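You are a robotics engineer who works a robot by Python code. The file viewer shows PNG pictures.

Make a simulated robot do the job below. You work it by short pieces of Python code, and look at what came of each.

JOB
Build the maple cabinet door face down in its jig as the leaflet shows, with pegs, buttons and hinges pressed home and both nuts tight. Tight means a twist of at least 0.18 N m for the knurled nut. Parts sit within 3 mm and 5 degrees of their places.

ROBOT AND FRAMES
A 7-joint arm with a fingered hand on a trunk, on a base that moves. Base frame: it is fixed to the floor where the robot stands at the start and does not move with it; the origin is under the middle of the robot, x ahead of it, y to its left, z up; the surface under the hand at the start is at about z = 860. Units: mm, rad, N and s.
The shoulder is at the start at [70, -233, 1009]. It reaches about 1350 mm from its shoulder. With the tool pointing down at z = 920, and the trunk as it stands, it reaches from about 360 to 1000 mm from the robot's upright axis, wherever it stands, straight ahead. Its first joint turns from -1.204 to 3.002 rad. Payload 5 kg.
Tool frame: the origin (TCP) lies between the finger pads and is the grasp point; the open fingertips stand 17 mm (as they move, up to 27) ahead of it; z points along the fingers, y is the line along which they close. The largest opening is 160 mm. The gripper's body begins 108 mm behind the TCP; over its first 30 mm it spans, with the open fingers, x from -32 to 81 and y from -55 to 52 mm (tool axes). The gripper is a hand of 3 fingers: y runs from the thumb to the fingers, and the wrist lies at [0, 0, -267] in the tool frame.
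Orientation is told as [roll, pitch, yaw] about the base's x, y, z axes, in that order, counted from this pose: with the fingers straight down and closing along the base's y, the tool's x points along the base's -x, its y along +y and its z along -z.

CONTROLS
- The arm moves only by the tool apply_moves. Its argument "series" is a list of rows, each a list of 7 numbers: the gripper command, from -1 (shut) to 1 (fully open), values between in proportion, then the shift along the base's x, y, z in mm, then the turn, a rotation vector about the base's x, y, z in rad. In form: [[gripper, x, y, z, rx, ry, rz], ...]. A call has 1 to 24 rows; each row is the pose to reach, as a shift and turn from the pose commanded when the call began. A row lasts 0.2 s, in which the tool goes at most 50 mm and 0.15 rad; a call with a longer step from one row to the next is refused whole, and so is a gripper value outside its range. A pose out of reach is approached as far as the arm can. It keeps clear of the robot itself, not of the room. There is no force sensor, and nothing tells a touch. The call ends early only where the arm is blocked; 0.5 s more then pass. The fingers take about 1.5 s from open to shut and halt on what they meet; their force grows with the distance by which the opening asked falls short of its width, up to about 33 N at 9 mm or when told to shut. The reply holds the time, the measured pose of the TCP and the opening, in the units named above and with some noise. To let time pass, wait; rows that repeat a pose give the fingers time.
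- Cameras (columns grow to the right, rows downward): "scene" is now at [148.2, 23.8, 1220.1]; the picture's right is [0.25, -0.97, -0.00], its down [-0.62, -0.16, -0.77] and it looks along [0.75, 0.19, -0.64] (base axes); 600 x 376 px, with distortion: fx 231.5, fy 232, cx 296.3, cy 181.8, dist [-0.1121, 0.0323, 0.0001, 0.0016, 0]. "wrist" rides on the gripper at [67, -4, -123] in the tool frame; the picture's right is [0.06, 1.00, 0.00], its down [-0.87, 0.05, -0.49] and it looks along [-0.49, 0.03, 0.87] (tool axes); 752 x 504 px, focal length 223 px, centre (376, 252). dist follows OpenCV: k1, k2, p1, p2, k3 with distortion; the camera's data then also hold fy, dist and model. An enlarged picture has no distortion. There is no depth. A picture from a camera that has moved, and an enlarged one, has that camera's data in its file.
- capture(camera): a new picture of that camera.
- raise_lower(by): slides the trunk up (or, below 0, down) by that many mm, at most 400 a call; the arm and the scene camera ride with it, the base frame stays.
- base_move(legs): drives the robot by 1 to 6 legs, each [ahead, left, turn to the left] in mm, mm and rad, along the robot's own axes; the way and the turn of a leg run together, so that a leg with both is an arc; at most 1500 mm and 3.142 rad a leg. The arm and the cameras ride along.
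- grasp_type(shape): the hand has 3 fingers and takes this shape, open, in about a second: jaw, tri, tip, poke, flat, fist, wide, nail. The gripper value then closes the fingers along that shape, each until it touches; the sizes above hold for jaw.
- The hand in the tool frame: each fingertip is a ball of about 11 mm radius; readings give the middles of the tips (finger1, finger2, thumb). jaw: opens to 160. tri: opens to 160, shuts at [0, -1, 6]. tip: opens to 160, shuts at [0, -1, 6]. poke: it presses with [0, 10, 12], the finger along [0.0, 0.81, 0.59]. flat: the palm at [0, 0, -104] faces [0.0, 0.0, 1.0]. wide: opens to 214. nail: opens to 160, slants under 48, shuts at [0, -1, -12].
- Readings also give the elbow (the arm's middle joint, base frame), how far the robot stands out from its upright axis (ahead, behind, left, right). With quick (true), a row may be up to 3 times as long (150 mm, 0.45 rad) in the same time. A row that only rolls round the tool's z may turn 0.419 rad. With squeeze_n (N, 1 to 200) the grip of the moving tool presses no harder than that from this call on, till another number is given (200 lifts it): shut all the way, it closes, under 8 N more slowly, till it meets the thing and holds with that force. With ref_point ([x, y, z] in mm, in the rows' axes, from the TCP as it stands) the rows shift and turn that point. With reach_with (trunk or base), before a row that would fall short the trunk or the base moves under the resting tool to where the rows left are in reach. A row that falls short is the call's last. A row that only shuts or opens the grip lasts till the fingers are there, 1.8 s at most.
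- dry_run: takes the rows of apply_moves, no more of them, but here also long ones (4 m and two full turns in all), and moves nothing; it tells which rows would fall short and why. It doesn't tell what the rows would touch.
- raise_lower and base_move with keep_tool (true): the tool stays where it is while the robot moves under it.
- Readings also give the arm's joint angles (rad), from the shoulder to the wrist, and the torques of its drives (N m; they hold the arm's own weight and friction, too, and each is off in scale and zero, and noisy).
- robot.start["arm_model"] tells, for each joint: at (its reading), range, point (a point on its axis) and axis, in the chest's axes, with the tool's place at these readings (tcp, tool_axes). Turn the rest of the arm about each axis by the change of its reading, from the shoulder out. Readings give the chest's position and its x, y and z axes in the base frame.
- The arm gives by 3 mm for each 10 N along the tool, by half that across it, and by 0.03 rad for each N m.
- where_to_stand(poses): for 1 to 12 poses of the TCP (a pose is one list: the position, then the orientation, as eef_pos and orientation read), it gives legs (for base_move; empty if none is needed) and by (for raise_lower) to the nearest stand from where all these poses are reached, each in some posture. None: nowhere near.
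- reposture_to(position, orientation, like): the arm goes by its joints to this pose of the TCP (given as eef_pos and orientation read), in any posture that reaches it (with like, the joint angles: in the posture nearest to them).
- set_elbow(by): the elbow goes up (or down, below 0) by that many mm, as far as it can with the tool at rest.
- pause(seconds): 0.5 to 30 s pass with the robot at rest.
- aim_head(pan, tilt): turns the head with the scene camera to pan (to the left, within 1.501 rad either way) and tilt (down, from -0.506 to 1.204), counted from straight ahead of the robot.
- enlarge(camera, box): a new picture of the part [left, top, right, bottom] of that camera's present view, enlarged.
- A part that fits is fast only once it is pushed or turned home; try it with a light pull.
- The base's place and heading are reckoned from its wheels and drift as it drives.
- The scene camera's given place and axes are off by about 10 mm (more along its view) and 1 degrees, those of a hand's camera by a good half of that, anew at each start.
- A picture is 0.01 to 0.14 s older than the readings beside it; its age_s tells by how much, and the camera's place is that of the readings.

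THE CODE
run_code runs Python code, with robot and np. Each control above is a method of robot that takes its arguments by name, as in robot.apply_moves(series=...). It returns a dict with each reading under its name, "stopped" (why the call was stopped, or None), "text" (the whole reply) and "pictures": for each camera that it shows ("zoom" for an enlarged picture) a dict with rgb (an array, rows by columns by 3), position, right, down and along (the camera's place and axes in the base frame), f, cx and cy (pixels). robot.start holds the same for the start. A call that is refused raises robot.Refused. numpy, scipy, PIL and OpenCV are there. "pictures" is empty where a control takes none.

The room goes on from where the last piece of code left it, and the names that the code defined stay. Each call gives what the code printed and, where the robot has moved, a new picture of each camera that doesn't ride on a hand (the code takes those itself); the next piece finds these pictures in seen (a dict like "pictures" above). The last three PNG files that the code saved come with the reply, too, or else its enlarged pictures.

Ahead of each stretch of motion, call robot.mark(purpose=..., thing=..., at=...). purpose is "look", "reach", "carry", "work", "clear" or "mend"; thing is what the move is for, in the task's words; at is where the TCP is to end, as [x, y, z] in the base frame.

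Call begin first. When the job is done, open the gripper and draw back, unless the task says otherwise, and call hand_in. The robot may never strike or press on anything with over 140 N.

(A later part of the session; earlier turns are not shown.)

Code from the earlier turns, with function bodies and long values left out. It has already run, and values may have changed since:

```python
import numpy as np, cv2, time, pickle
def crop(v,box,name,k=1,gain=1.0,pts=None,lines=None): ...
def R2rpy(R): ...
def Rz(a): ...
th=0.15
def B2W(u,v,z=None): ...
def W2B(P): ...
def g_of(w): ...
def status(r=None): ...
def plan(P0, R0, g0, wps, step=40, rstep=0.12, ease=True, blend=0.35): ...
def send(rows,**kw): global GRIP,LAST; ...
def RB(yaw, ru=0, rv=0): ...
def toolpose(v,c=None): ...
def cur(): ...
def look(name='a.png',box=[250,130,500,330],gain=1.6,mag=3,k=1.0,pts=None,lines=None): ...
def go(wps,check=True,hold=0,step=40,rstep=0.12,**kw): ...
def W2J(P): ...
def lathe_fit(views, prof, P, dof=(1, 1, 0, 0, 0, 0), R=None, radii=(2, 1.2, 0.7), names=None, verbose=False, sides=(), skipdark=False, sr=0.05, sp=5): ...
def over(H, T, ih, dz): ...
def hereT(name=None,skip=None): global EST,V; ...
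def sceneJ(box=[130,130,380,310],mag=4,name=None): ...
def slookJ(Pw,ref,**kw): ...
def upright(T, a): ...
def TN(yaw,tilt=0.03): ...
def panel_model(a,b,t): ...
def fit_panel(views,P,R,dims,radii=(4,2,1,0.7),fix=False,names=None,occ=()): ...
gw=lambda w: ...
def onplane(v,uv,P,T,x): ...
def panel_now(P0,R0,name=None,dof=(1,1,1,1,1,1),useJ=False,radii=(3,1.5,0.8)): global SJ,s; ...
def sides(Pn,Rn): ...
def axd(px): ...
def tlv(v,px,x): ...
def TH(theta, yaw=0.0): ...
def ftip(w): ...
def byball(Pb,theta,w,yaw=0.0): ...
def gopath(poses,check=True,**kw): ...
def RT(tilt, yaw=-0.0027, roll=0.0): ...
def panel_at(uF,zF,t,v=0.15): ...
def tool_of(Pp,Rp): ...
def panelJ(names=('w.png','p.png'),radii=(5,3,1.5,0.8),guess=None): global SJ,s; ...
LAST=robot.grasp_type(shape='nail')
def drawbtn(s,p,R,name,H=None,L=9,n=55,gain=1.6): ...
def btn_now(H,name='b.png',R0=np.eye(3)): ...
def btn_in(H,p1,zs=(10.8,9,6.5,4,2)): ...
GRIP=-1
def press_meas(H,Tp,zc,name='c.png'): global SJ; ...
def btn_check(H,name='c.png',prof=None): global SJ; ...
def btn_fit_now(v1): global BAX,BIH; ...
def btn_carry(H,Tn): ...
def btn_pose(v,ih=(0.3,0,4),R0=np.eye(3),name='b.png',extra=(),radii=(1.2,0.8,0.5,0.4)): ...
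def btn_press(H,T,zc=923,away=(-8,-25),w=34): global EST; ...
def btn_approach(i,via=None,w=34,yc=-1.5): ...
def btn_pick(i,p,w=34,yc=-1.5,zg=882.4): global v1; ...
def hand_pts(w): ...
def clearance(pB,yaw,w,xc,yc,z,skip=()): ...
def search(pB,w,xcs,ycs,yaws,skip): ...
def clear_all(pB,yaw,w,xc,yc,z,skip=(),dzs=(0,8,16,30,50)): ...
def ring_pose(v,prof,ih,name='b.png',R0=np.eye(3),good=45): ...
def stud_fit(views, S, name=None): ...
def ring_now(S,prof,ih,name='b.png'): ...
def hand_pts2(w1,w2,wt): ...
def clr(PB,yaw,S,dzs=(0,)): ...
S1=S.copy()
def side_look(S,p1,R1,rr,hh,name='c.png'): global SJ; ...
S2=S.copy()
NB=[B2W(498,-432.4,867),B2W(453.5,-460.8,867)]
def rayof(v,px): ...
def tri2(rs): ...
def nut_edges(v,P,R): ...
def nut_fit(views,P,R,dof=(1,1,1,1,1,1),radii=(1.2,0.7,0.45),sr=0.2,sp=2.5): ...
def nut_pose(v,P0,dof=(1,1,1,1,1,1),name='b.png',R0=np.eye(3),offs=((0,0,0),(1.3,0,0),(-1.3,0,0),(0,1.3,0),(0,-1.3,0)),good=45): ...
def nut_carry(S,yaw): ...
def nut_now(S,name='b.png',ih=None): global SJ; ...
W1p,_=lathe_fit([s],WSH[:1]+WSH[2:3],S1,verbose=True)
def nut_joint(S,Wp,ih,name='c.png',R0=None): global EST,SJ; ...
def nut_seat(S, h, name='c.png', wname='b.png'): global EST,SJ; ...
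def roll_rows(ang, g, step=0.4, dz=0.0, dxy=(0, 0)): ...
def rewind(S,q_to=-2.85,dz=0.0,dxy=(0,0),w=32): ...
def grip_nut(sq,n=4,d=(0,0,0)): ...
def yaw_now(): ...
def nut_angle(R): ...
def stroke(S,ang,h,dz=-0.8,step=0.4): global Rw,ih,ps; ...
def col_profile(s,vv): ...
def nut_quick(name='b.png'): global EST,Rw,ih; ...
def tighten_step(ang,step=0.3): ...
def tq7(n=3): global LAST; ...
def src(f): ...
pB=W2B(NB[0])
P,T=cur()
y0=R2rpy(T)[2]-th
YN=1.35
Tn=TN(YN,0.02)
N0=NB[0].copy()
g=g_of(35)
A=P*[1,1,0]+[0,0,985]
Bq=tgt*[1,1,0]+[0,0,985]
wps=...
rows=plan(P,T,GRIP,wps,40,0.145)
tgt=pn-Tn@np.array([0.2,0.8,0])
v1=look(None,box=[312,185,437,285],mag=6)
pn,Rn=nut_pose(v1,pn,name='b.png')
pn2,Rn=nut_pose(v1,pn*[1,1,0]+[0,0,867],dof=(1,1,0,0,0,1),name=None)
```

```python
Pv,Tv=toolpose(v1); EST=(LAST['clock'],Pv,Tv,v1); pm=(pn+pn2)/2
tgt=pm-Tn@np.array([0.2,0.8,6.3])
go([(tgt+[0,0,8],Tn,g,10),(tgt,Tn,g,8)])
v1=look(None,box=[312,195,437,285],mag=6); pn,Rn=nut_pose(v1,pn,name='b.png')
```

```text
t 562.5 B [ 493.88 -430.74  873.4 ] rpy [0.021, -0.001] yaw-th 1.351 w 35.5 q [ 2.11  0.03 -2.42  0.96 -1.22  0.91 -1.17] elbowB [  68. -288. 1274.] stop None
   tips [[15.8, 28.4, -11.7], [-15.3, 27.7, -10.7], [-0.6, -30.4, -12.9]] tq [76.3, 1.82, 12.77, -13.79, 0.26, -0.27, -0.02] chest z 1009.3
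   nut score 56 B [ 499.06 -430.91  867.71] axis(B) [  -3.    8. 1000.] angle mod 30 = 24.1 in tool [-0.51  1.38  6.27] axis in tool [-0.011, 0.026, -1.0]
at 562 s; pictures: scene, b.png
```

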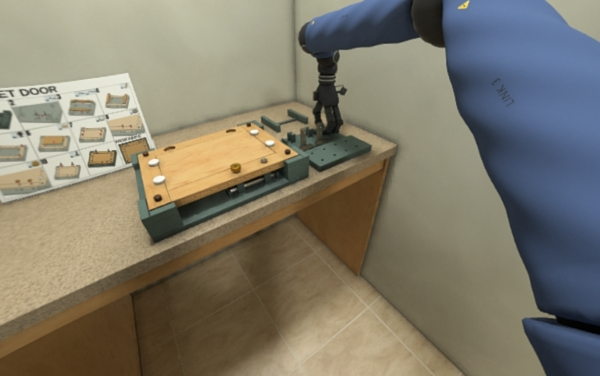

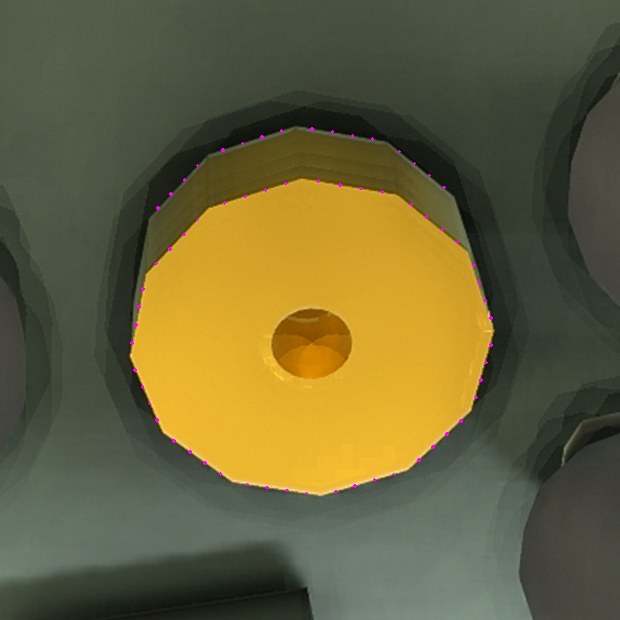

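```python
grip_nut(5,n=6)
robot.mark(purpose='carry',thing='second knurled nut',at=[float(S2[0]),float(S2[1]),float(S2[2]+16)])
send([[-1,0,0,z_,0,0,0] for z_ in (2,6,13,22,30)]); status()
ih=np.array([0.2,0.8,7.0]); pw,Rw=nut_quick(); P,T=toolpose(look(None,box=[312,195,437,285],mag=6)); print(ih,T.T@Rw[:,2])
```

```text
t 564.6 B [ 492.82 -431.69  875.1 ] rpy [0.024, 0.006] yaw-th 1.351 w 13.5 q [ 2.11  0.03 -2.43  0.96 -1.22  0.91 -1.17] elbowB [  67. -287. 1274.] stop None
   tips [[15.7, 15.8, -12.3], [-14.6, 16.6, -10.9], [-0.4, -21.1, -12.8]] tq [74.34, 3.56, 10.9, -14.14, 0.04, -0.11, -0.03] chest z 1009.3
t 566.1 B [ 494.8  -431.99  903.6 ] rpy [0.024, 0.006] yaw-th 1.351 w 13.1 q [ 2.14  0.01 -2.46  0.93 -1.24  0.96 -1.21] elbowB [  71. -274. 1286.] stop None
   tips [[15.7, 15.8, -12.3], [-14.6, 16.6, -10.9], [-0.4, -21.1, -12.8]] tq [75.64, 4.19, 11.01, -15.72, 0.17, -0.13, -0.01] chest z 1009.3
   nut score 34 B [ 499.32 -431.21  896.61] axis(B) [ 33.   9. 999.] angle mod 30 = 24.8 in tool [-0.76 -0.1   7.03] axis in tool [-0.015, -0.007, -1.0]
[-0.76 -0.1   7.03] [-0.01 -0.01 -1.  ]
at 566 s; pictures: scene, b.png
```

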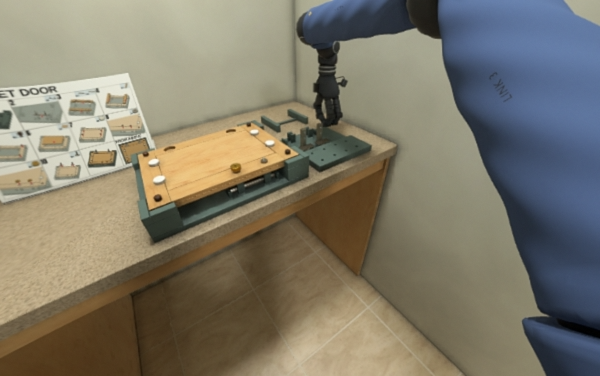

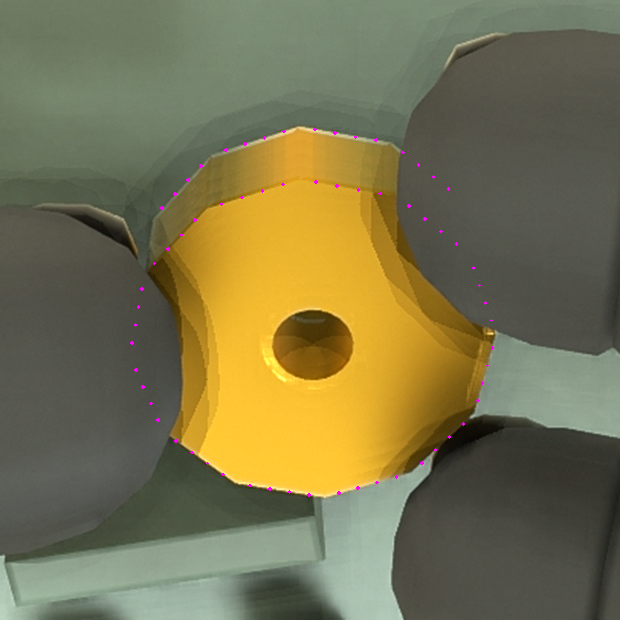

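```python
NIH=ih.copy(); NAX=T.T@Rw[:,2]
SJ=sceneJ([130,100,380,250]); s=slookJ(S2,SJ)
W2p,_=lathe_fit([s],[(9.52,5,'t'),(9.5,0,'b')],S2,sides=[(9.5,0,5)],names='c.png',verbose=True,radii=(1.5,1.0,0.6)); print(W2J(W2p)-W2J(S2), W2J(W1p)-W2J(S1))
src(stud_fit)
s1=slookJ(S1,SJ); r=nut_fit([s1],S1+[0,0,5],Rz(np.radians(4.8)+th),dof=(1,1,1,0,0,0),radii=(1.2,0.8,0.5)); print('nut1 - stud',W2J(r[0])-W2J(S1),r[2])
uv=s1.proj(S1[None])[0].astype(int); crop(s1,[uv[0]-60,uv[1]-55,uv[0]+60,uv[1]+25],'a.png',7,gain=1.8)
```

```text
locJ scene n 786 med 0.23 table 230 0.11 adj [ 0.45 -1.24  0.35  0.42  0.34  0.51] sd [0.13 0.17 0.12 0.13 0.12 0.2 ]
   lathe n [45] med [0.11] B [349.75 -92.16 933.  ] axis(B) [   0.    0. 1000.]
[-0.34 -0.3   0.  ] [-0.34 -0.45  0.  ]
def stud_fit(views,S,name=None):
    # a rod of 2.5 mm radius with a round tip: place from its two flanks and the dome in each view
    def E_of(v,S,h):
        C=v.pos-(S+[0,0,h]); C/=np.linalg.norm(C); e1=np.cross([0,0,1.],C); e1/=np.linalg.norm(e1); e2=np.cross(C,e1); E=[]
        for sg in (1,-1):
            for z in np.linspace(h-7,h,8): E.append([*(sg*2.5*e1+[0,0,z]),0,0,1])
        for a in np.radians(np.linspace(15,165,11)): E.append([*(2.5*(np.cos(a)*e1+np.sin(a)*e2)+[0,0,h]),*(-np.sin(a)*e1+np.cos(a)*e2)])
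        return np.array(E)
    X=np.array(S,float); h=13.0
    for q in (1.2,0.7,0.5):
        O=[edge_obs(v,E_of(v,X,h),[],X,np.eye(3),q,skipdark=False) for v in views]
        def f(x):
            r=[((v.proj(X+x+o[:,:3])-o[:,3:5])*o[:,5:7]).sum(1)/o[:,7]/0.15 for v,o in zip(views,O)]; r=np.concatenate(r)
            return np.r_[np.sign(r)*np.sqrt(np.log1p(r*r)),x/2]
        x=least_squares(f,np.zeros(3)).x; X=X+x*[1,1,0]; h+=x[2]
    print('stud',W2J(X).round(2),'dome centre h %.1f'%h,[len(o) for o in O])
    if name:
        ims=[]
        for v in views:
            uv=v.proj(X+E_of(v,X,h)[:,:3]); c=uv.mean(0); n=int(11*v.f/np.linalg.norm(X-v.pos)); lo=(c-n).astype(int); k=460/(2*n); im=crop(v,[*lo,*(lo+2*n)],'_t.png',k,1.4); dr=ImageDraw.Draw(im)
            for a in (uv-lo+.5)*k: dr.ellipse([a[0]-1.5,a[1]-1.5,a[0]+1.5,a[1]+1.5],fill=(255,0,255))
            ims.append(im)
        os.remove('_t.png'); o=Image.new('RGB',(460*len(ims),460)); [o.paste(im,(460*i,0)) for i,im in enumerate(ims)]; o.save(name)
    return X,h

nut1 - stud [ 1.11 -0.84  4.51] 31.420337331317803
at 566 s; pictures: c.png, a.png
```

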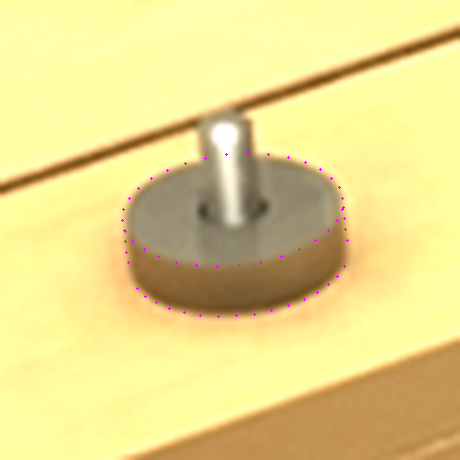

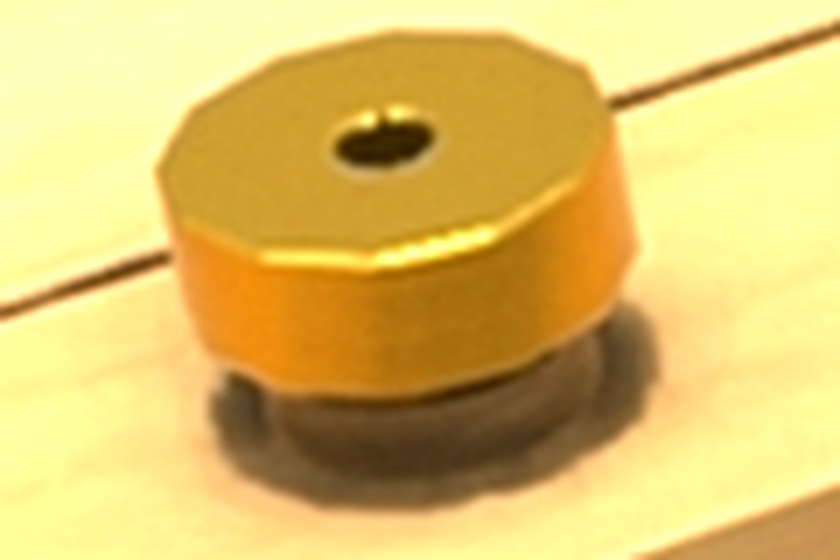

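```python
def nut_carry2(S,yaw):
    P,T=cur(); Tn=upright(RB(yaw),NAX); y0=(R2rpy(T)[2]-th)%(2*np.pi); dv=(P-S)*[1,1,0]; dv/=np.linalg.norm(dv)
    go([(P*[1,1,0]+[0,0,950],RB(y0+0.1),-1,26),(P*[1,1,0]+[0,0,978]-dv*22,RB(y0+0.3),-1,26),(over(S,Tn,NIH,46)+dv*30,RB(yaw-0.25),-1),(over(S,Tn,NIH,32),Tn,-1,20),(over(S,Tn,NIH,19.5),Tn,-1,9)],step=44,rstep=0.145)
    return Tn
EST=None
Tn=nut_carry2(S2,3.95)
p1,R1=nut_joint(S2,W2p,NIH); v=look('b.png',box=[312,185,437,285],mag=6,gain=1.3)
```

```text
t 570.9 B [345.49 -90.24 959.8 ] rpy [-0.014, -0.01] yaw-th -2.333 w 11.5 q [ 2.54  0.08 -2.2   1.8  -0.84  0.84 -2.9 ] elbowB [ -73. -208. 1460.] stop None
   tips [[14.8, 14.3, -10.8], [-14.9, 15.0, -11.5], [-0.4, -21.1, -12.8]] tq [50.45, 10.07, 14.67, -14.75, 0.23, -0.19, -0.02] chest z 1008.9
   nut score 36 B [349.9  -91.88 952.19] axis(B) [  2.  67. 998.] angle mod 30 = 23.5 in tool [-1.15 -0.12  8.19] axis in tool [0.038, -0.057, -0.998]
   locJ scene n 728 med 0.25 table 252 0.07 adj [ 0.51 -1.26  0.08  0.4   0.16  0.4 ] sd [0.13 0.17 0.13 0.12 0.12 0.2 ]
   joint score 45 n (32, 22) shift [-0.31 -0.32  0.71] nut - stud [-0.49 -0.34 19.9 ] TCP - stud [ 0.53  0.41 28.07]
at 571 s; pictures: scene, c.png, b.png
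```

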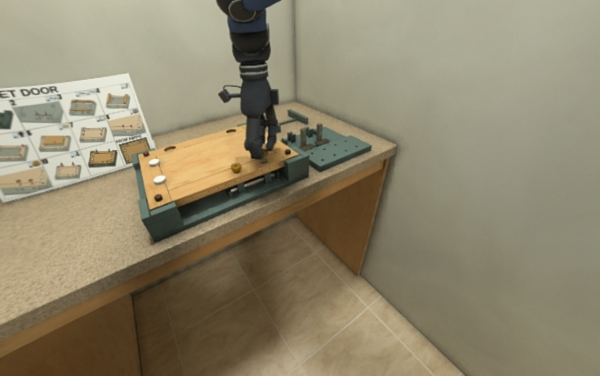

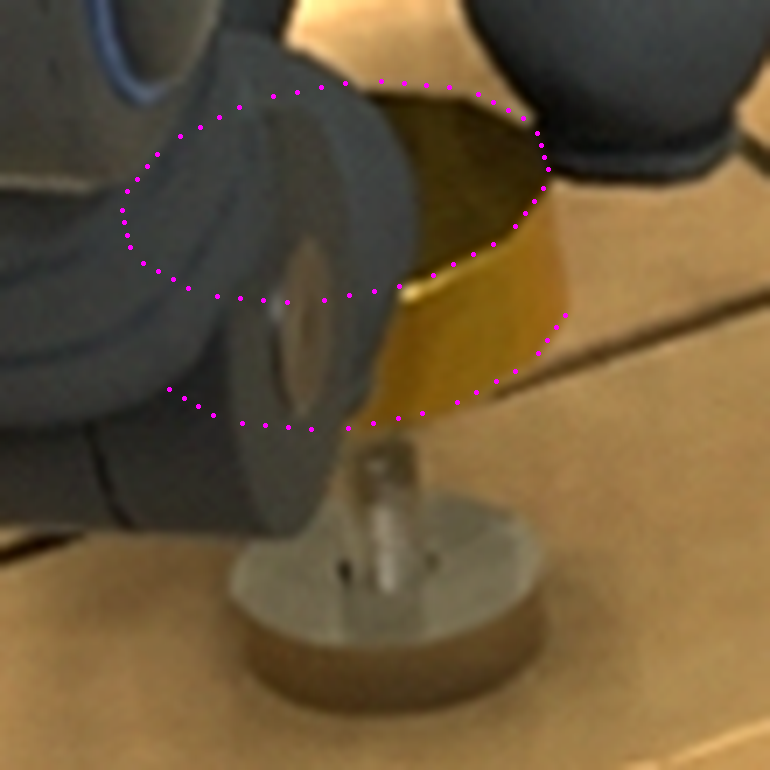

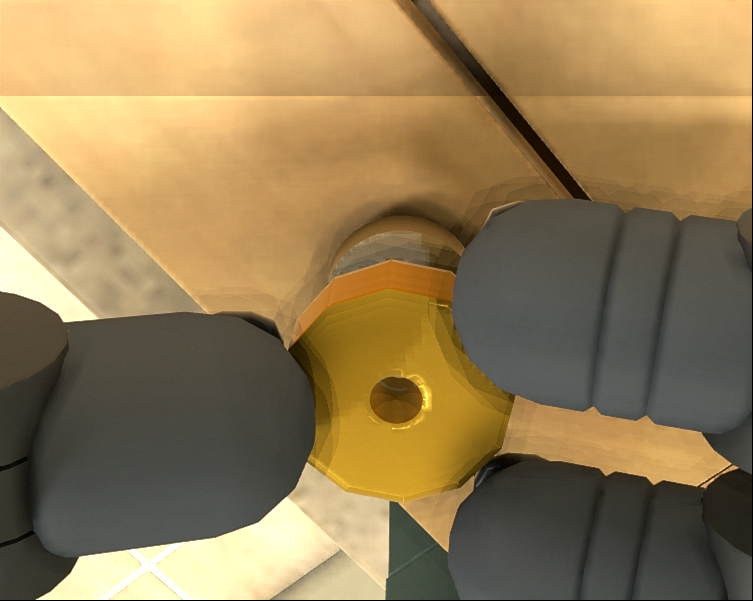

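```python
P,T=cur(); NIH=T.T@(p1-P); NAX=T.T@R1[:,2]; Tn=upright(T,NAX); print(NIH,NAX,R2rpy(Tn))
Sx=S2+B2W(-0.1,0,0)
go([(over(Sx,Tn,NIH,16),Tn,-1,3),(over(Sx,Tn,NIH,9.3),Tn,-1,3)])
p1,R1=nut_joint(S2,W2p,NIH); v=look('b.png',box=[312,185,437,285],mag=6,gain=1.3)
```

```text
[-1.15 -0.12  8.19] [ 0.04 -0.06 -1.  ] [-0.06  0.04 -2.18]
t 572.1 B [345.12 -91.4  950.1 ] rpy [-0.057, 0.035] yaw-th -2.335 w 11.5 q [ 2.5   0.12 -2.19  1.8  -0.82  0.84 -2.89] elbowB [ -73. -232. 1445.] stop None
   tips [[15.5, 14.1, -11.3], [-15.0, 15.8, -11.7], [0.1, -21.1, -11.8]] tq [51.01, 8.65, 13.93, -14.63, 0.1, -0.39, -0.05] chest z 1008.9
   nut score 33 B [349.67 -91.81 940.32] axis(B) [-28.  20. 999.] angle mod 30 = 24.2 in tool [-0.7  -0.03  8.12] axis in tool [0.03, -0.092, -0.995]
   locJ scene n 720 med 0.24 table 251 0.08 adj [ 0.52 -1.19  0.01  0.34  0.08  0.41] sd [0.13 0.18 0.14 0.13 0.13 0.2 ]
   joint score 15 n (0, 25) shift [ 0.34 -0.03  0.85] nut - stud [-0.09  0.04  8.17] TCP - stud [ 0.56  0.   16.29]
at 572 s; pictures: scene, c.png, b.png
```

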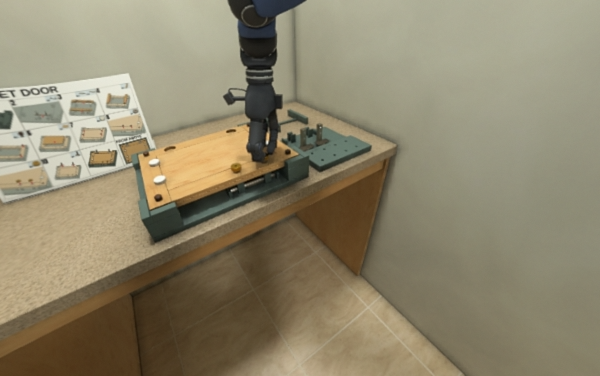

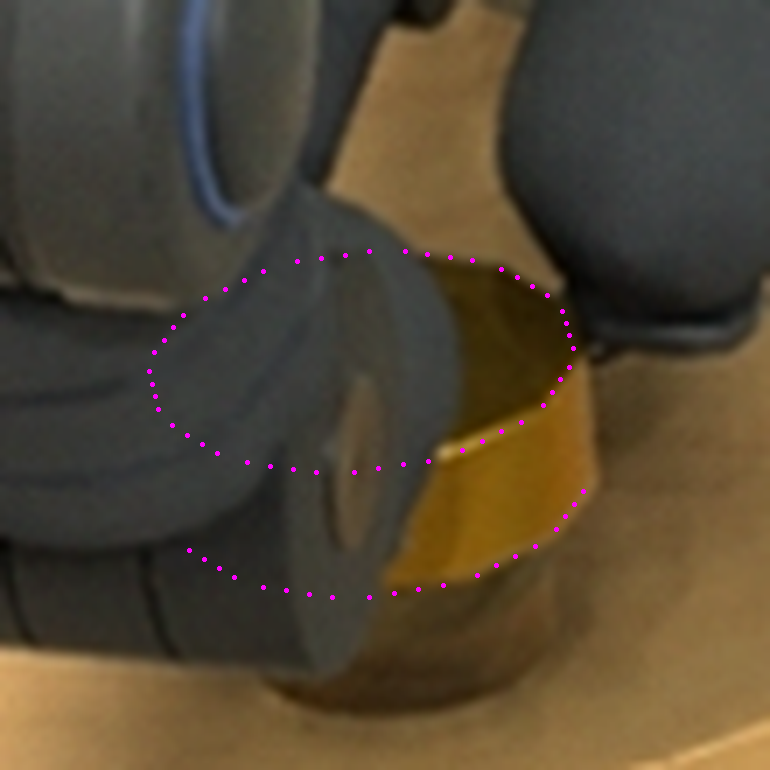

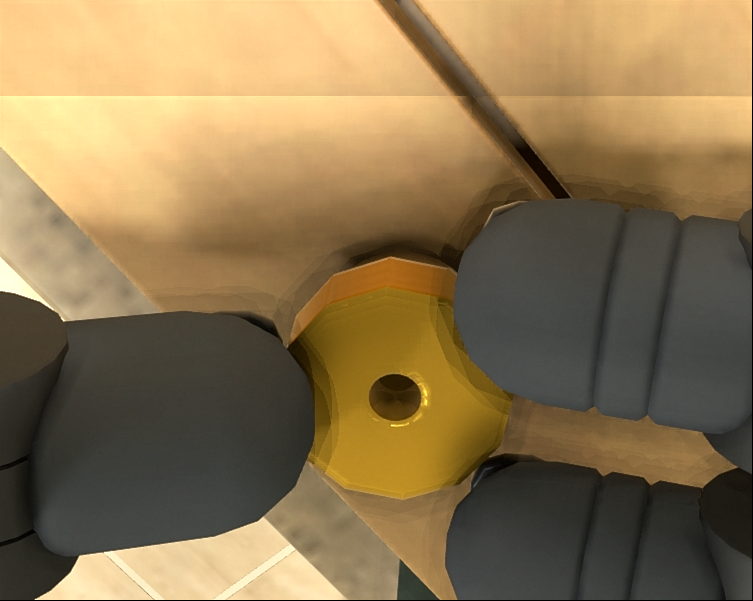

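```python
robot.mark(purpose='work',thing='second knurled nut',at=[float(S2[0]),float(S2[1]),float(S2[2]+11)])
P,T=cur(); yv=R2rpy(T)[2]-th; Tu=RB(yv)
send([[g_of(32),0,0,0,0,0,0]],squeeze_n=200)
EST=(LAST['clock'],P,T,None)
go([(S2+[0,0,8]-Tu@np.array([0.0,0.5,5.8]),Tu,g_of(32),4)],rstep=0.05)
ps,Rw,ih=nut_seat(S2,8.0); print(ih)
```

```text
t 574.4 B [344.2  -90.76 946.9 ] rpy [-0.002, 0.002] yaw-th -2.333 w 30.9 q [ 2.52  0.09 -2.19  1.82 -0.83  0.8  -2.88] elbowB [ -72. -220. 1455.] stop None
   tips [[15.0, 26.7, -11.1], [-15.1, 25.5, -10.8], [0.0, -28.2, -13.6]] tq [49.7, 9.14, 14.12, -13.84, 0.19, -0.26, -0.07] chest z 1008.9
   nut score 52 B [349.29 -91.21 941.22] axis(B) [   0.   -9. 1000.] angle mod 30 = 23.7 in tool [0.12 0.53 5.9 ] axis in tool [-0.005, 0.002, -1.0]
   locJ scene n 712 med 0.25 table 247 0.08 adj [ 0.51 -0.93  0.03  0.27  0.09  0.37] sd [0.13 0.18 0.14 0.13 0.13 0.21]
   scene: nut - stud [-0.06 -0.43  7.74] score 15  hand - nut [-0.46  0.26  5.9 ]
[0.12 0.53 5.9 ]
at 574 s; pictures: scene, b.png, c.png
```

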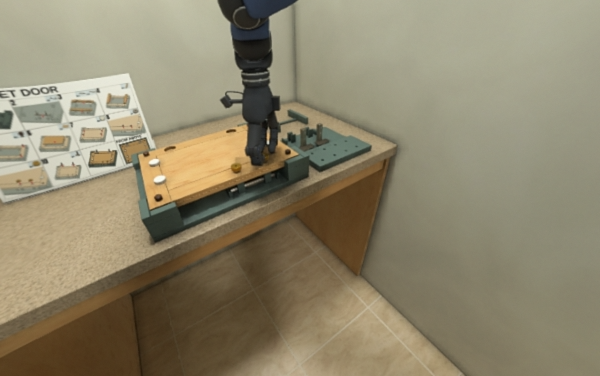

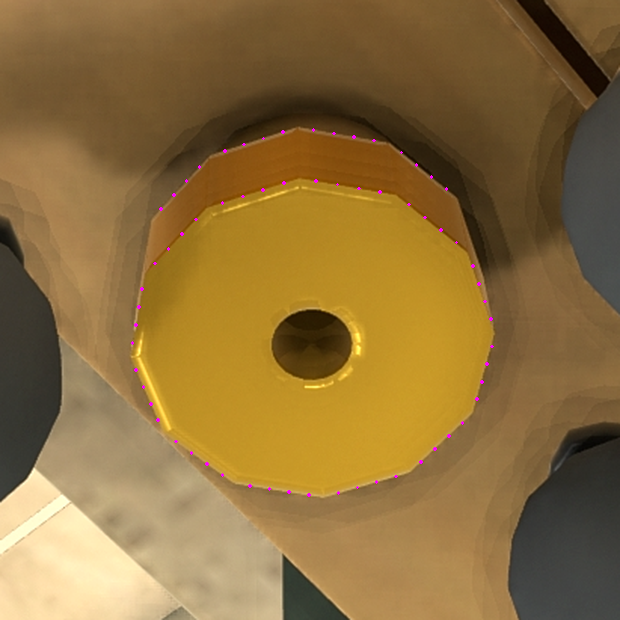

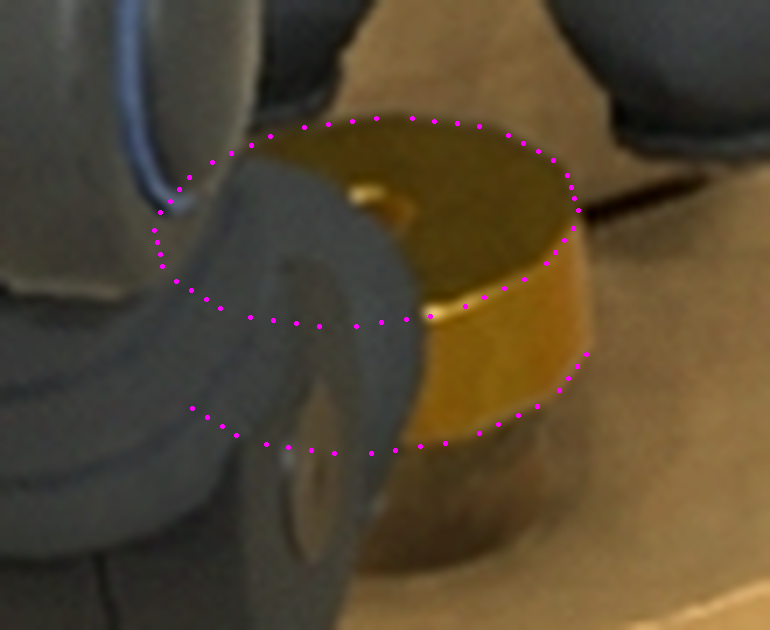

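```python
for w in (13,32):
    Sx_=hand_pts(w); r_=np.hypot(Sx_[:,0],Sx_[:,1])
    for name,d,R_,zt in (('nut1',77.3,13.1,950),('peg',74,8,944)):
        for zt_ in (946.5,942):
            dd=np.hypot(np.maximum(d-R_-r_,0),np.maximum(zt_-Sx_[:,2]-zt,0))-Sx_[:,3]; print(w,name,zt_,round(float(dd.min()),1),end=' | ')
    print()
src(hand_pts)
```

```text
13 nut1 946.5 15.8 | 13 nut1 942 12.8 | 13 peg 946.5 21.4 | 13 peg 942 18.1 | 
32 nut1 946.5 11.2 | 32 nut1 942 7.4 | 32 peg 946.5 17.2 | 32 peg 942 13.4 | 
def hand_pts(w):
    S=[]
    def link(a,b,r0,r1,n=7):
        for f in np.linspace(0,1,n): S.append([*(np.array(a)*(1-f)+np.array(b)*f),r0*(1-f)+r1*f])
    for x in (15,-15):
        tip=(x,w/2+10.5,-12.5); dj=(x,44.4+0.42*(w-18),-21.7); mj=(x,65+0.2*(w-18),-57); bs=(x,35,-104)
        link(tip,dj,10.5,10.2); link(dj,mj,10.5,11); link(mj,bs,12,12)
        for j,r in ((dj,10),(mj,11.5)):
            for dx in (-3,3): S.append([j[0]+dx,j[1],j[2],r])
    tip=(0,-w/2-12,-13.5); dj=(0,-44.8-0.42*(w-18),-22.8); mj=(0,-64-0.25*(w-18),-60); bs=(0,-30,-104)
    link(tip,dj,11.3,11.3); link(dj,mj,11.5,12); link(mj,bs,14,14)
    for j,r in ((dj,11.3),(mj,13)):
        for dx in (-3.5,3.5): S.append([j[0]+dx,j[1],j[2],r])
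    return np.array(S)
at 574 s; pictures: none, as the robot has not moved
```

```python
grip_nut(15,d=(0,0,-0.6)); pw,Rw=nut_quick(None)
stroke(S2,5.7,7.2,dz=-0.8); print(ih)
```

```text
t 576.3 B [344.42 -90.69 947.2 ] rpy [-0.002, 0.0] yaw-th -2.333 w 11.8 q [ 2.52  0.09 -2.19  1.82 -0.83  0.8  -2.88] elbowB [ -72. -218. 1455.] stop None
   tips [[15.5, 16.0, -11.7], [-14.8, 16.1, -10.8], [-0.4, -20.6, -12.9]] tq [48.31, 8.07, 13.55, -12.82, 0.19, -0.04, -0.05] chest z 1008.9
   nut score 38 B [349.42 -90.94 941.39] axis(B) [  -6.   -6. 1000.] angle mod 30 = 23.7 in tool [0.12 0.3  6.  ] axis in tool [-0.009, -0.003, -1.0]
t 580.0 B [344.43 -90.59 946.6 ] rpy [0.002, 0.002] yaw-th -1.757 w 11.7 q [ 2.27  0.19 -1.85  1.77 -1.29  0.64  2.67] elbowB [ -30. -314. 1358.] stop None
   tips [[14.5, 15.2, -10.8], [-14.8, 16.1, -10.8], [-0.4, -20.6, -12.9]] tq [51.83, 4.09, 18.77, -8.65, 0.17, -0.1, -0.08] chest z 1009.2
   nut score 38 B [350.11 -91.48 939.93] axis(B) [   1.  -10. 1000.] angle mod 30 = 27.3 in tool [0.01 0.08 6.18] axis in tool [-0.008, 0.005, -1.0]
   locJ scene n 710 med 0.26 table 250 0.10 adj [ 0.52 -1.07  0.07  0.3   0.05  0.33] sd [0.13 0.18 0.14 0.13 0.13 0.21]
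   scene: nut - stud [-0.16 -0.09  7.18] score 12  hand - nut [-0.1  -0.    6.18]
   hand turned 327.0 deg; nut lag mod 30 = 0.6
[0.01 0.08 6.18]
at 580 s; pictures: scene, b.png, c.png
```

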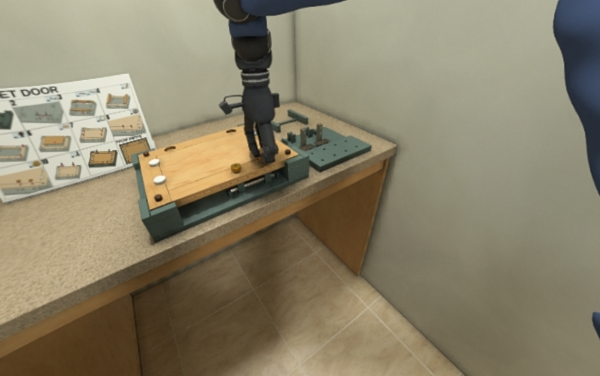

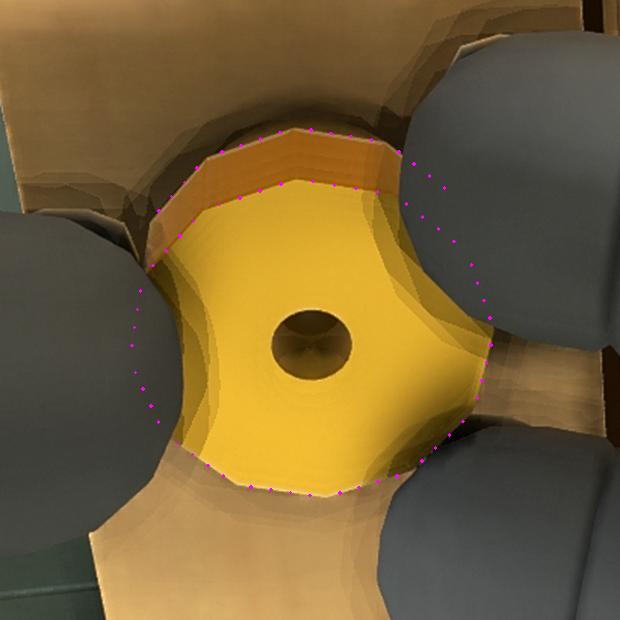

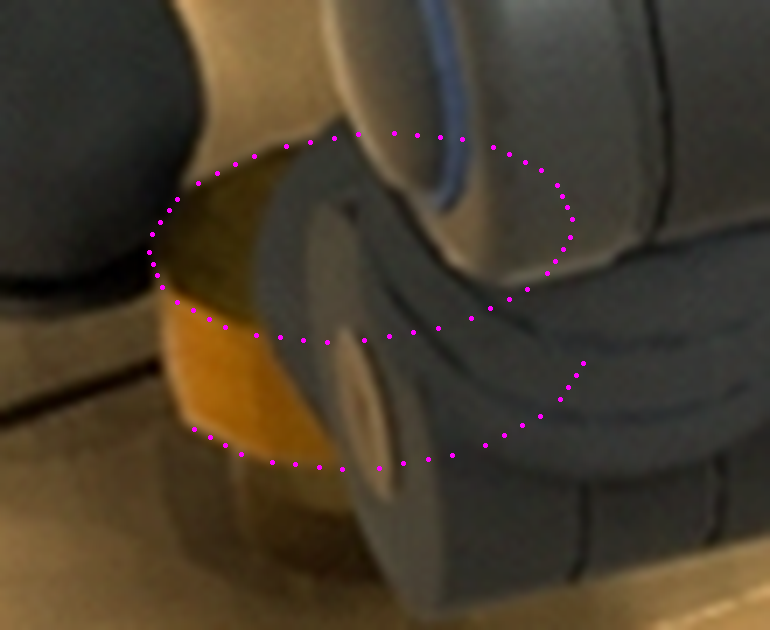

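```python
def cycle(S,h,sq=15,ang=5.65,want=5.4):
    global pw,Rw
    rewind(S,dz=float(np.clip(want-ih[2],-1,1)))
    pw,Rw=nut_quick(None); P,T=cur(); d=T@np.array([ih[0]-0.1,ih[1]-0.4,0]); d[2]=0
    if np.linalg.norm(d)<0.7: d=d*0
    assert np.linalg.norm(d)<3
    grip_nut(sq,d=d); pw,Rw=nut_quick(None); stroke(S,ang,h,dz=-0.8); print(ih)
cycle(S2,6.5)
cycle(S2,5.8)
```

```text
t 585.0 B [346.19 -90.35 946.8 ] rpy [-0.004, -0.001] yaw-th -2.521 w 32.5 q [ 2.73 -0.1  -2.52  1.85 -0.25  0.88 -2.45] elbowB [ -84.  -81. 1506.] stop None
   tips [[15.1, 26.5, -12.3], [-14.4, 26.1, -11.3], [1.1, -28.4, -12.7]] tq [44.09, 14.25, 4.8, -15.95, 0.2, -0.29, 0.03] chest z 1009.2
   nut score 58 B [350.05 -91.04 940.59] axis(B) [ -11.   -0. 1000.] angle mod 30 = 27.7 in tool [ 0.72 -0.21  4.83] axis in tool [-0.01, -0.008, -1.0]
t 586.6 B [345.79 -88.97 944.6 ] rpy [-0.004, 0.001] yaw-th -2.521 w 13.8 q [ 2.69 -0.04 -2.45  1.85 -0.39  0.87 -2.51] elbowB [ -86. -122. 1501.] stop None
   tips [[15.0, 16.7, -10.8], [-15.0, 17.6, -11.3], [-0.1, -19.5, -13.8]] tq [43.2, 12.13, 6.32, -12.94, -0.2, 0.14, 0.07] chest z 1009.1
   nut score 41 B [349.78 -90.55 941.59] axis(B) [  -8.   -7. 1000.] angle mod 30 = 25.9 in tool [-0.51  0.66  4.64] axis in tool [-0.009, -0.004, -1.0]
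t 590.2 B [343.9 -89.4 945.6] rpy [0.001, 0.006] yaw-th -1.894 w 12.8 q [ 2.25  0.2  -1.83  1.77 -1.31  0.63  2.8 ] elbowB [ -29. -319. 1357.] stop None
   tips [[15.5, 15.5, -10.9], [-14.7, 17.4, -10.3], [0.2, -20.3, -12.4]] tq [52.14, 4.48, 18.71, -8.31, 0.19, 0.06, -0.08] chest z 1008.8
   nut score 39 B [349.3  -91.1  938.91] axis(B) [  -4.  -11. 1000.] angle mod 30 = 1.1 in tool [-0.63  0.37  5.17] axis in tool [-0.006, -0.001, -1.0]
   locJ scene n 705 med 0.23 table 249 0.09 adj [ 0.46 -1.27  0.06  0.24  0.01  0.55] sd [0.13 0.18 0.14 0.13 0.13 0.2 ]
   scene: nut - stud [-0.15 -1.02  7.88] score 9  hand - nut [-0.16  0.68  5.17]
   hand turned 324.1 deg; nut lag mod 30 = -0.7
[-0.63  0.37  5.17]
t 595.5 B [345.31 -90.11 944.3 ] rpy [-0.007, 0.004] yaw-th -2.520 w 30.1 q [ 2.73 -0.1  -2.52  1.85 -0.25  0.88 -2.45] elbowB [ -83.  -88. 1505.] stop None
   tips [[14.7, 26.7, -10.3], [-15.4, 26.9, -10.5], [-0.4, -27.4, -13.3]] tq [44.24, 14.25, 4.9, -14.94, 0.22, -0.2, -0.02] chest z 1009.5
   nut score 55 B [350.05 -92.2  941.64] axis(B) [  -9.   -0. 1000.] angle mod 30 = 0.8 in tool [0.16 0.55 3.94] axis in tool [-0.006, -0.01, -1.0]
t 597.8 B [346.22 -90.15 943.9 ] rpy [-0.007, 0.004] yaw-th -2.522 w 13.1 q [ 2.69 -0.05 -2.46  1.85 -0.37  0.87 -2.5 ] elbowB [ -84. -114. 1500.] stop None
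   tips [[14.6, 16.2, -10.5], [-15.2, 16.2, -11.4], [0.2, -20.9, -13.7]] tq [43.13, 11.56, 8.57, -13.21, 0.51, 0.13, 0.06] chest z 1009.2
   nut score 36 B [349.2  -91.12 939.5 ] axis(B) [  -1.  -12. 1000.] angle mod 30 = 0.5 in tool [ 0.51 -0.21  4.18] axis in tool [-0.006, 0.003, -1.0]
t 601.5 B [346.51 -90.19 943.7 ] rpy [-0.003, 0.009] yaw-th -1.898 w 12.2 q [ 2.24  0.2  -1.82  1.77 -1.33  0.63  2.8 ] elbowB [ -28. -321. 1348.] stop None
   tips [[14.8, 14.8, -10.8], [-14.6, 15.3, -11.4], [0.2, -20.9, -13.7]] tq [53.16, 2.43, 22.23, -7.49, 1.19, 0.49, 0.02] chest z 1008.4
   nut score 39 B [349.64 -89.68 938.73] axis(B) [   5.  -10. 1000.] angle mod 30 = 7.0 in tool [ 0.5  -0.43  4.71] axis in tool [-0.001, 0.005, -1.0]
   locJ scene n 709 med 0.24 table 247 0.07 adj [ 0.42 -1.44  0.03  0.48  0.12  0.55] sd [0.13 0.18 0.14 0.13 0.13 0.2 ]
   scene: nut - stud [-0.1   0.37  5.86] score 9  hand - nut [ 0.25 -0.64  4.7 ]
   hand turned 324.2 deg; nut lag mod 30 = 0.7
[ 0.5  -0.43  4.71]
at 601 s; pictures: scene, b.png, c.png
```

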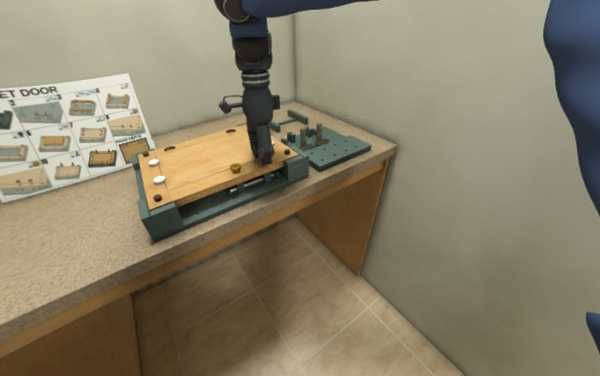

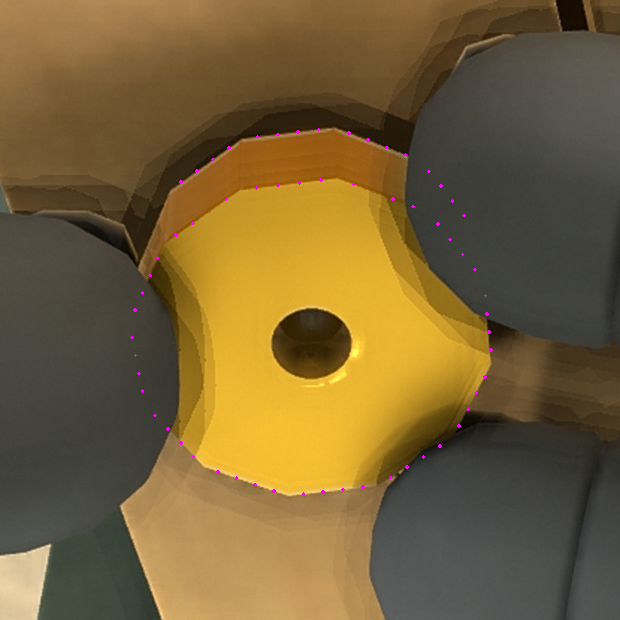

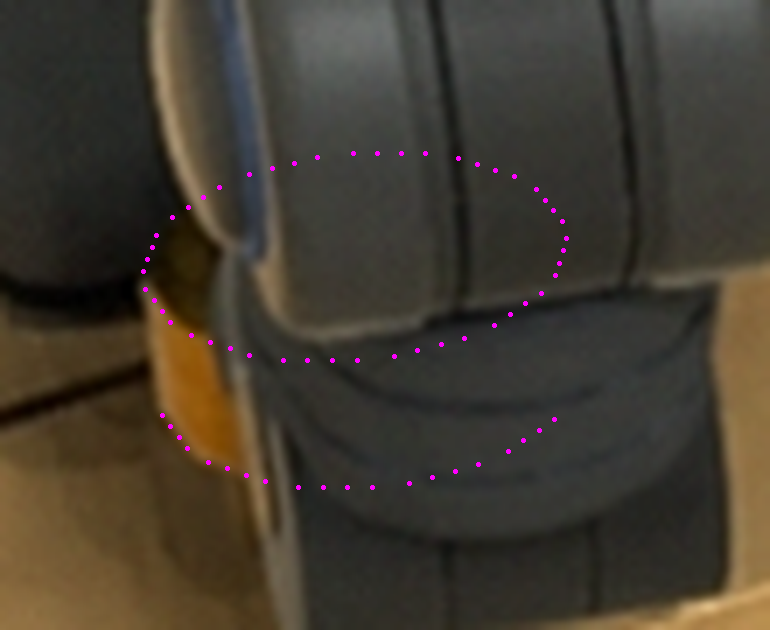

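```python
cycle(S2,5.2,sq=15,want=5.7)
```

```text
t 606.5 B [344.64 -90.52 945.  ] rpy [-0.005, 0.003] yaw-th -2.528 w 32.1 q [ 2.72 -0.08 -2.51  1.85 -0.28  0.88 -2.45] elbowB [ -85.  -90. 1508.] stop None
   tips [[15.1, 27.2, -12.6], [-15.4, 26.5, -11.9], [0.6, -28.3, -13.0]] tq [43.13, 13.42, 6.09, -15.88, 0.24, -0.19, 0.05] chest z 1007.1
   nut score 55 B [350.25 -90.66 939.7 ] axis(B) [  -7.   -5. 1000.] angle mod 30 = 6.9 in tool [ 0.94 -0.    5.05] axis in tool [-0.008, -0.004, -1.0]
t 608.8 B [345.2  -89.49 945.4 ] rpy [-0.007, 0.003] yaw-th -2.529 w 13.4 q [ 2.68 -0.03 -2.43  1.85 -0.42  0.86 -2.52] elbowB [ -81. -126. 1495.] stop None
   tips [[14.9, 16.0, -11.1], [-14.7, 17.1, -10.6], [-0.5, -21.2, -14.4]] tq [45.84, 9.52, 7.89, -13.72, 0.82, 0.27, 0.08] chest z 1009.3
   nut score 36 B [350.21 -91.63 938.43] axis(B) [  -5.  -11. 1000.] angle mod 30 = 7.0 in tool [-0.1   0.51  5.35] axis in tool [-0.006, -0.001, -1.0]
t 612.4 B [345.1  -89.48 945.1 ] rpy [-0.002, 0.006] yaw-th -1.900 w 12.6 q [ 2.25  0.2  -1.82  1.77 -1.32  0.62  2.81] elbowB [ -27. -322. 1354.] stop None
   tips [[15.8, 15.6, -10.7], [-15.1, 15.9, -11.3], [-0.5, -21.2, -14.4]] tq [53.38, 3.06, 21.73, -7.09, 0.72, 0.65, -0.07] chest z 1008.0
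   nut score 36 B [349.61 -91.13 939.37] axis(B) [   2.  -10. 1000.] angle mod 30 = 14.3 in tool [-0.25  0.    5.75] axis in tool [-0.005, 0.005, -1.0]
   locJ scene n 718 med 0.24 table 249 0.09 adj [ 0.37 -1.42  0.14  0.35 -0.01  0.57] sd [0.13 0.18 0.14 0.13 0.13 0.2 ]
   scene: nut - stud [-0.06 -1.4   2.64] score 7  hand - nut [0.07 0.21 5.75]
   hand turned 324.0 deg; nut lag mod 30 = 1.3
[-0.25  0.    5.75]
at 612 s; pictures: scene, b.png, c.png
```

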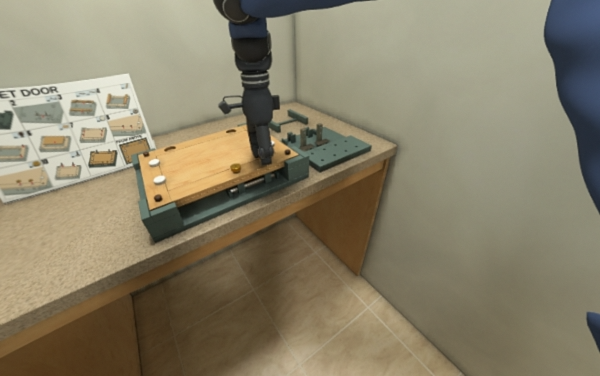

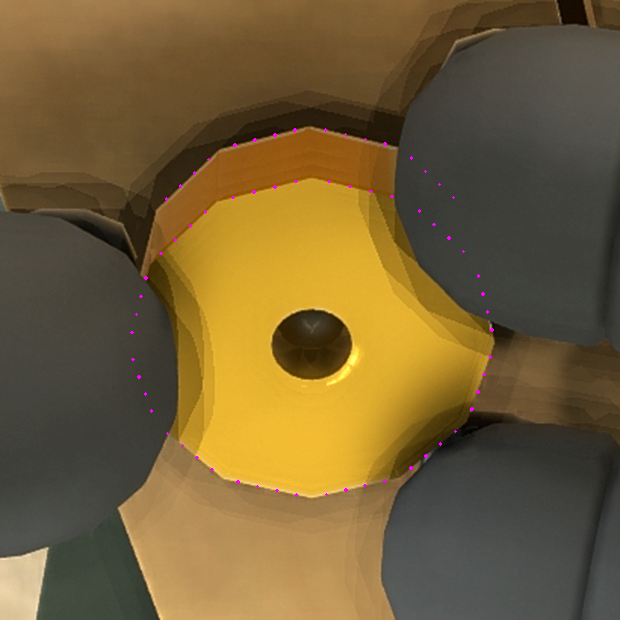

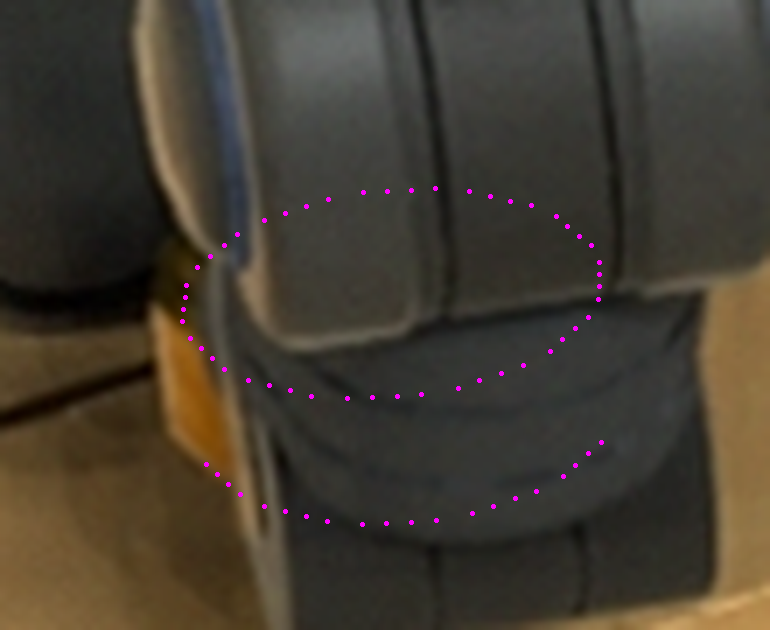

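```python
EST=None
rewind(S2,dz=-0.5); pw,Rw=nut_quick(None); P,T=cur(); d=T@np.array([ih[0]-0.1,ih[1]-0.4,0]); d[2]=0
if np.linalg.norm(d)<0.7: d=d*0
grip_nut(200,d=d); pw,Rw=nut_quick(None)
def tighten_step(ang,step=0.3,dz=0.0):
    a0=nut_angle(Rw); y0=yaw_now(); send(roll_rows(ang,-1,step=step,dz=dz)); dy=np.degrees((y0-yaw_now()+np.pi)%(2*np.pi)-np.pi)
    nut_quick(); lag=(nut_angle(Rw)-(a0-dy)+5)%30-5
    print('   hand %.1f deg, lag mod 30 %.1f, q7 %.2f tq'%(dy,lag,LAST['joint angles'][6]),LAST['joint torques'][4:],LAST['fingertips']); return lag
tighten_step(2.4,0.4,dz=-0.3)
```

```text
t 617.5 B [345.11 -88.77 942.  ] rpy [-0.005, 0.003] yaw-th -2.521 w 31.4 q [ 2.73 -0.09 -2.52  1.85 -0.26  0.87 -2.45] elbowB [ -85.  -86. 1506.] stop None
   tips [[15.0, 27.9, -12.1], [-14.9, 27.3, -11.0], [0.1, -28.2, -13.0]] tq [43.53, 15.16, 4.68, -15.36, 0.19, -0.18, 0.07] chest z 1009.3
   nut score 56 B [349.27 -90.48 939.89] axis(B) [  -6.   -5. 1000.] angle mod 30 = 14.8 in tool [-0.22  0.76  4.23] axis in tool [-0.007, -0.004, -1.0]
t 619.8 B [345.51 -90.14 943.8 ] rpy [-0.005, 0.003] yaw-th -2.523 w 11.8 q [ 2.69 -0.05 -2.46  1.85 -0.37  0.87 -2.49] elbowB [ -83. -110. 1497.] stop None
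   tips [[15.2, 15.8, -10.7], [-15.4, 16.8, -10.8], [0.0, -19.6, -13.8]] tq [42.85, 10.65, 8.24, -13.43, 0.76, 0.05, 0.01] chest z 1006.9
   nut score 41 B [350.38 -91.1  939.02] axis(B) [  -8.   -4. 1000.] angle mod 30 = 15.4 in tool [0.15 0.28 4.83] axis in tool [-0.007, -0.006, -1.0]
   nut score 39 B [349.42 -90.96 937.73] axis(B) [  -1.   10. 1000.] angle mod 30 = 28.4 in tool [0.06 0.07 5.1 ] axis in tool [-0.011, 0.003, -1.0]
   hand 137.3 deg, lag mod 30 0.3, q7 -0.39 tq [1.19, 0.69, -0.02] [[15.5, 14.9, -11.0], [-15.4, 16.8, -10.8], [0.0, -19.6, -13.8]]
at 622 s; pictures: scene, b.png
```

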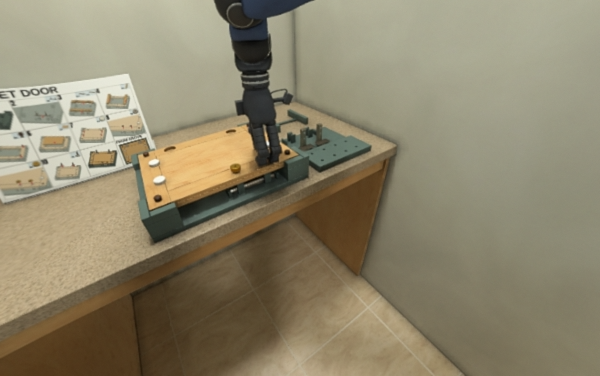

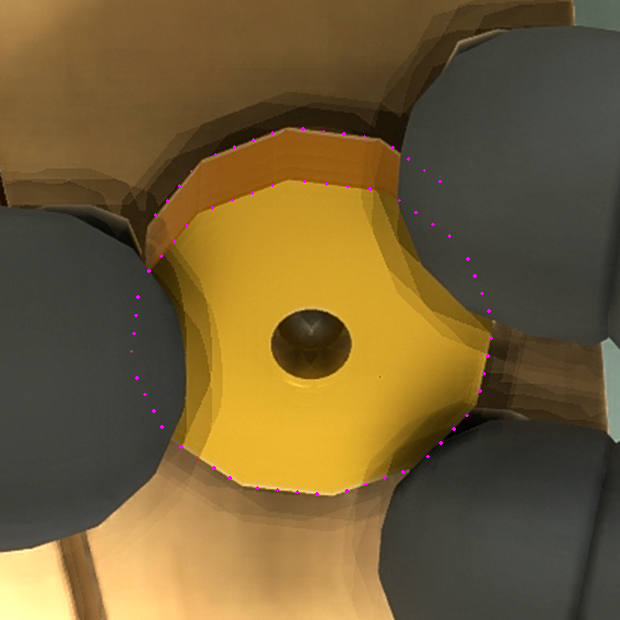

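```python
for a in (0.9,0.7,0.6,0.5,0.5):
    if LAST['joint angles'][6]+a>2.92: break
    lag=tighten_step(a,0.3)
    if lag>3 or LAST['joint torques'][6]>0.2: break
tq7(2)
```

```text
nut score 38 B [350.28 -90.9  939.82] axis(B) [   5.    4. 1000.] angle mod 30 = 7.6 in tool [-0.03 -0.02  5.24] axis in tool [-0.013, 0.001, -1.0]
   hand 51.3 deg, lag mod 30 0.4, q7 0.47 tq [0.97, 0.32, 0.05] [[15.5, 14.9, -11.0], [-15.4, 16.8, -10.8], [0.0, -19.6, -13.8]]
   nut score 39 B [351.03 -90.38 937.96] axis(B) [   2.    6. 1000.] angle mod 30 = 29.1 in tool [-0.36 -0.37  5.26] axis in tool [-0.002, 0.011, -1.0]
   hand 40.4 deg, lag mod 30 2.0, q7 1.17 tq [1.52, -0.24, 0.24] [[15.5, 14.9, -11.0], [-15.4, 16.8, -10.8], [0.1, -21.3, -14.4]]
   q7 torque [0.24, 0.27, 0.29] mean 0.27
at 625 s; pictures: scene, b.png
```

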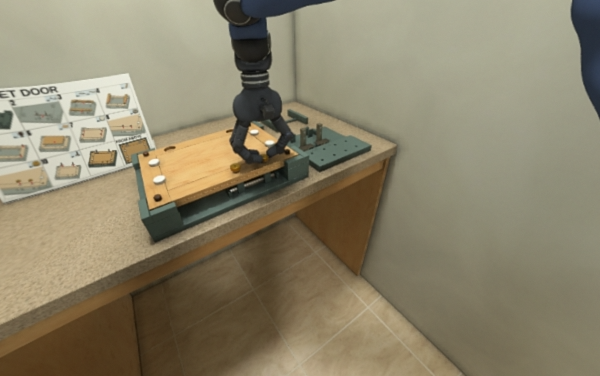

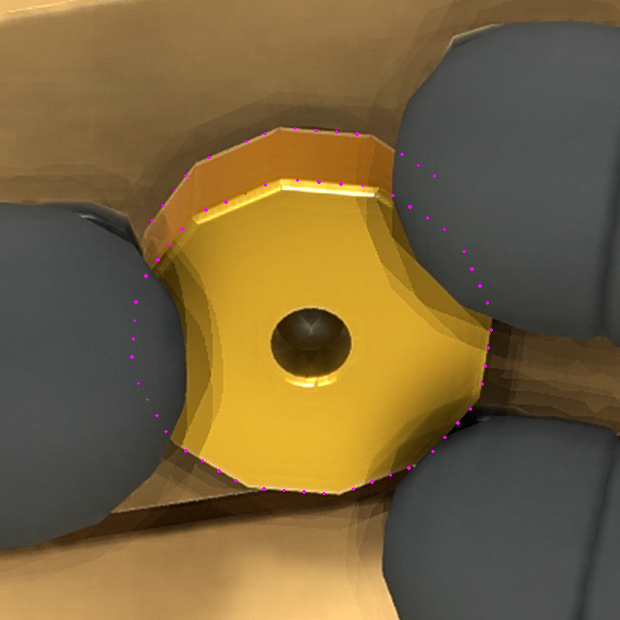

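```python
lag=tighten_step(0.35,0.2); tq7(2)
```

```text
nut score 40 B [350.28 -90.83 937.98] axis(B) [   2.   -4. 1000.] angle mod 30 = 11.6 in tool [-0.65 -0.41  5.46] axis in tool [-0.002, 0.005, -1.0]
   hand 19.8 deg, lag mod 30 2.2, q7 1.52 tq [1.1, -0.61, 0.37] [[15.3, 14.3, -11.3], [-15.4, 16.8, -10.8], [0.6, -20.3, -12.8]]
   q7 torque [0.37, 0.32, 0.41] mean 0.37
at 627 s; pictures: scene, b.png
```

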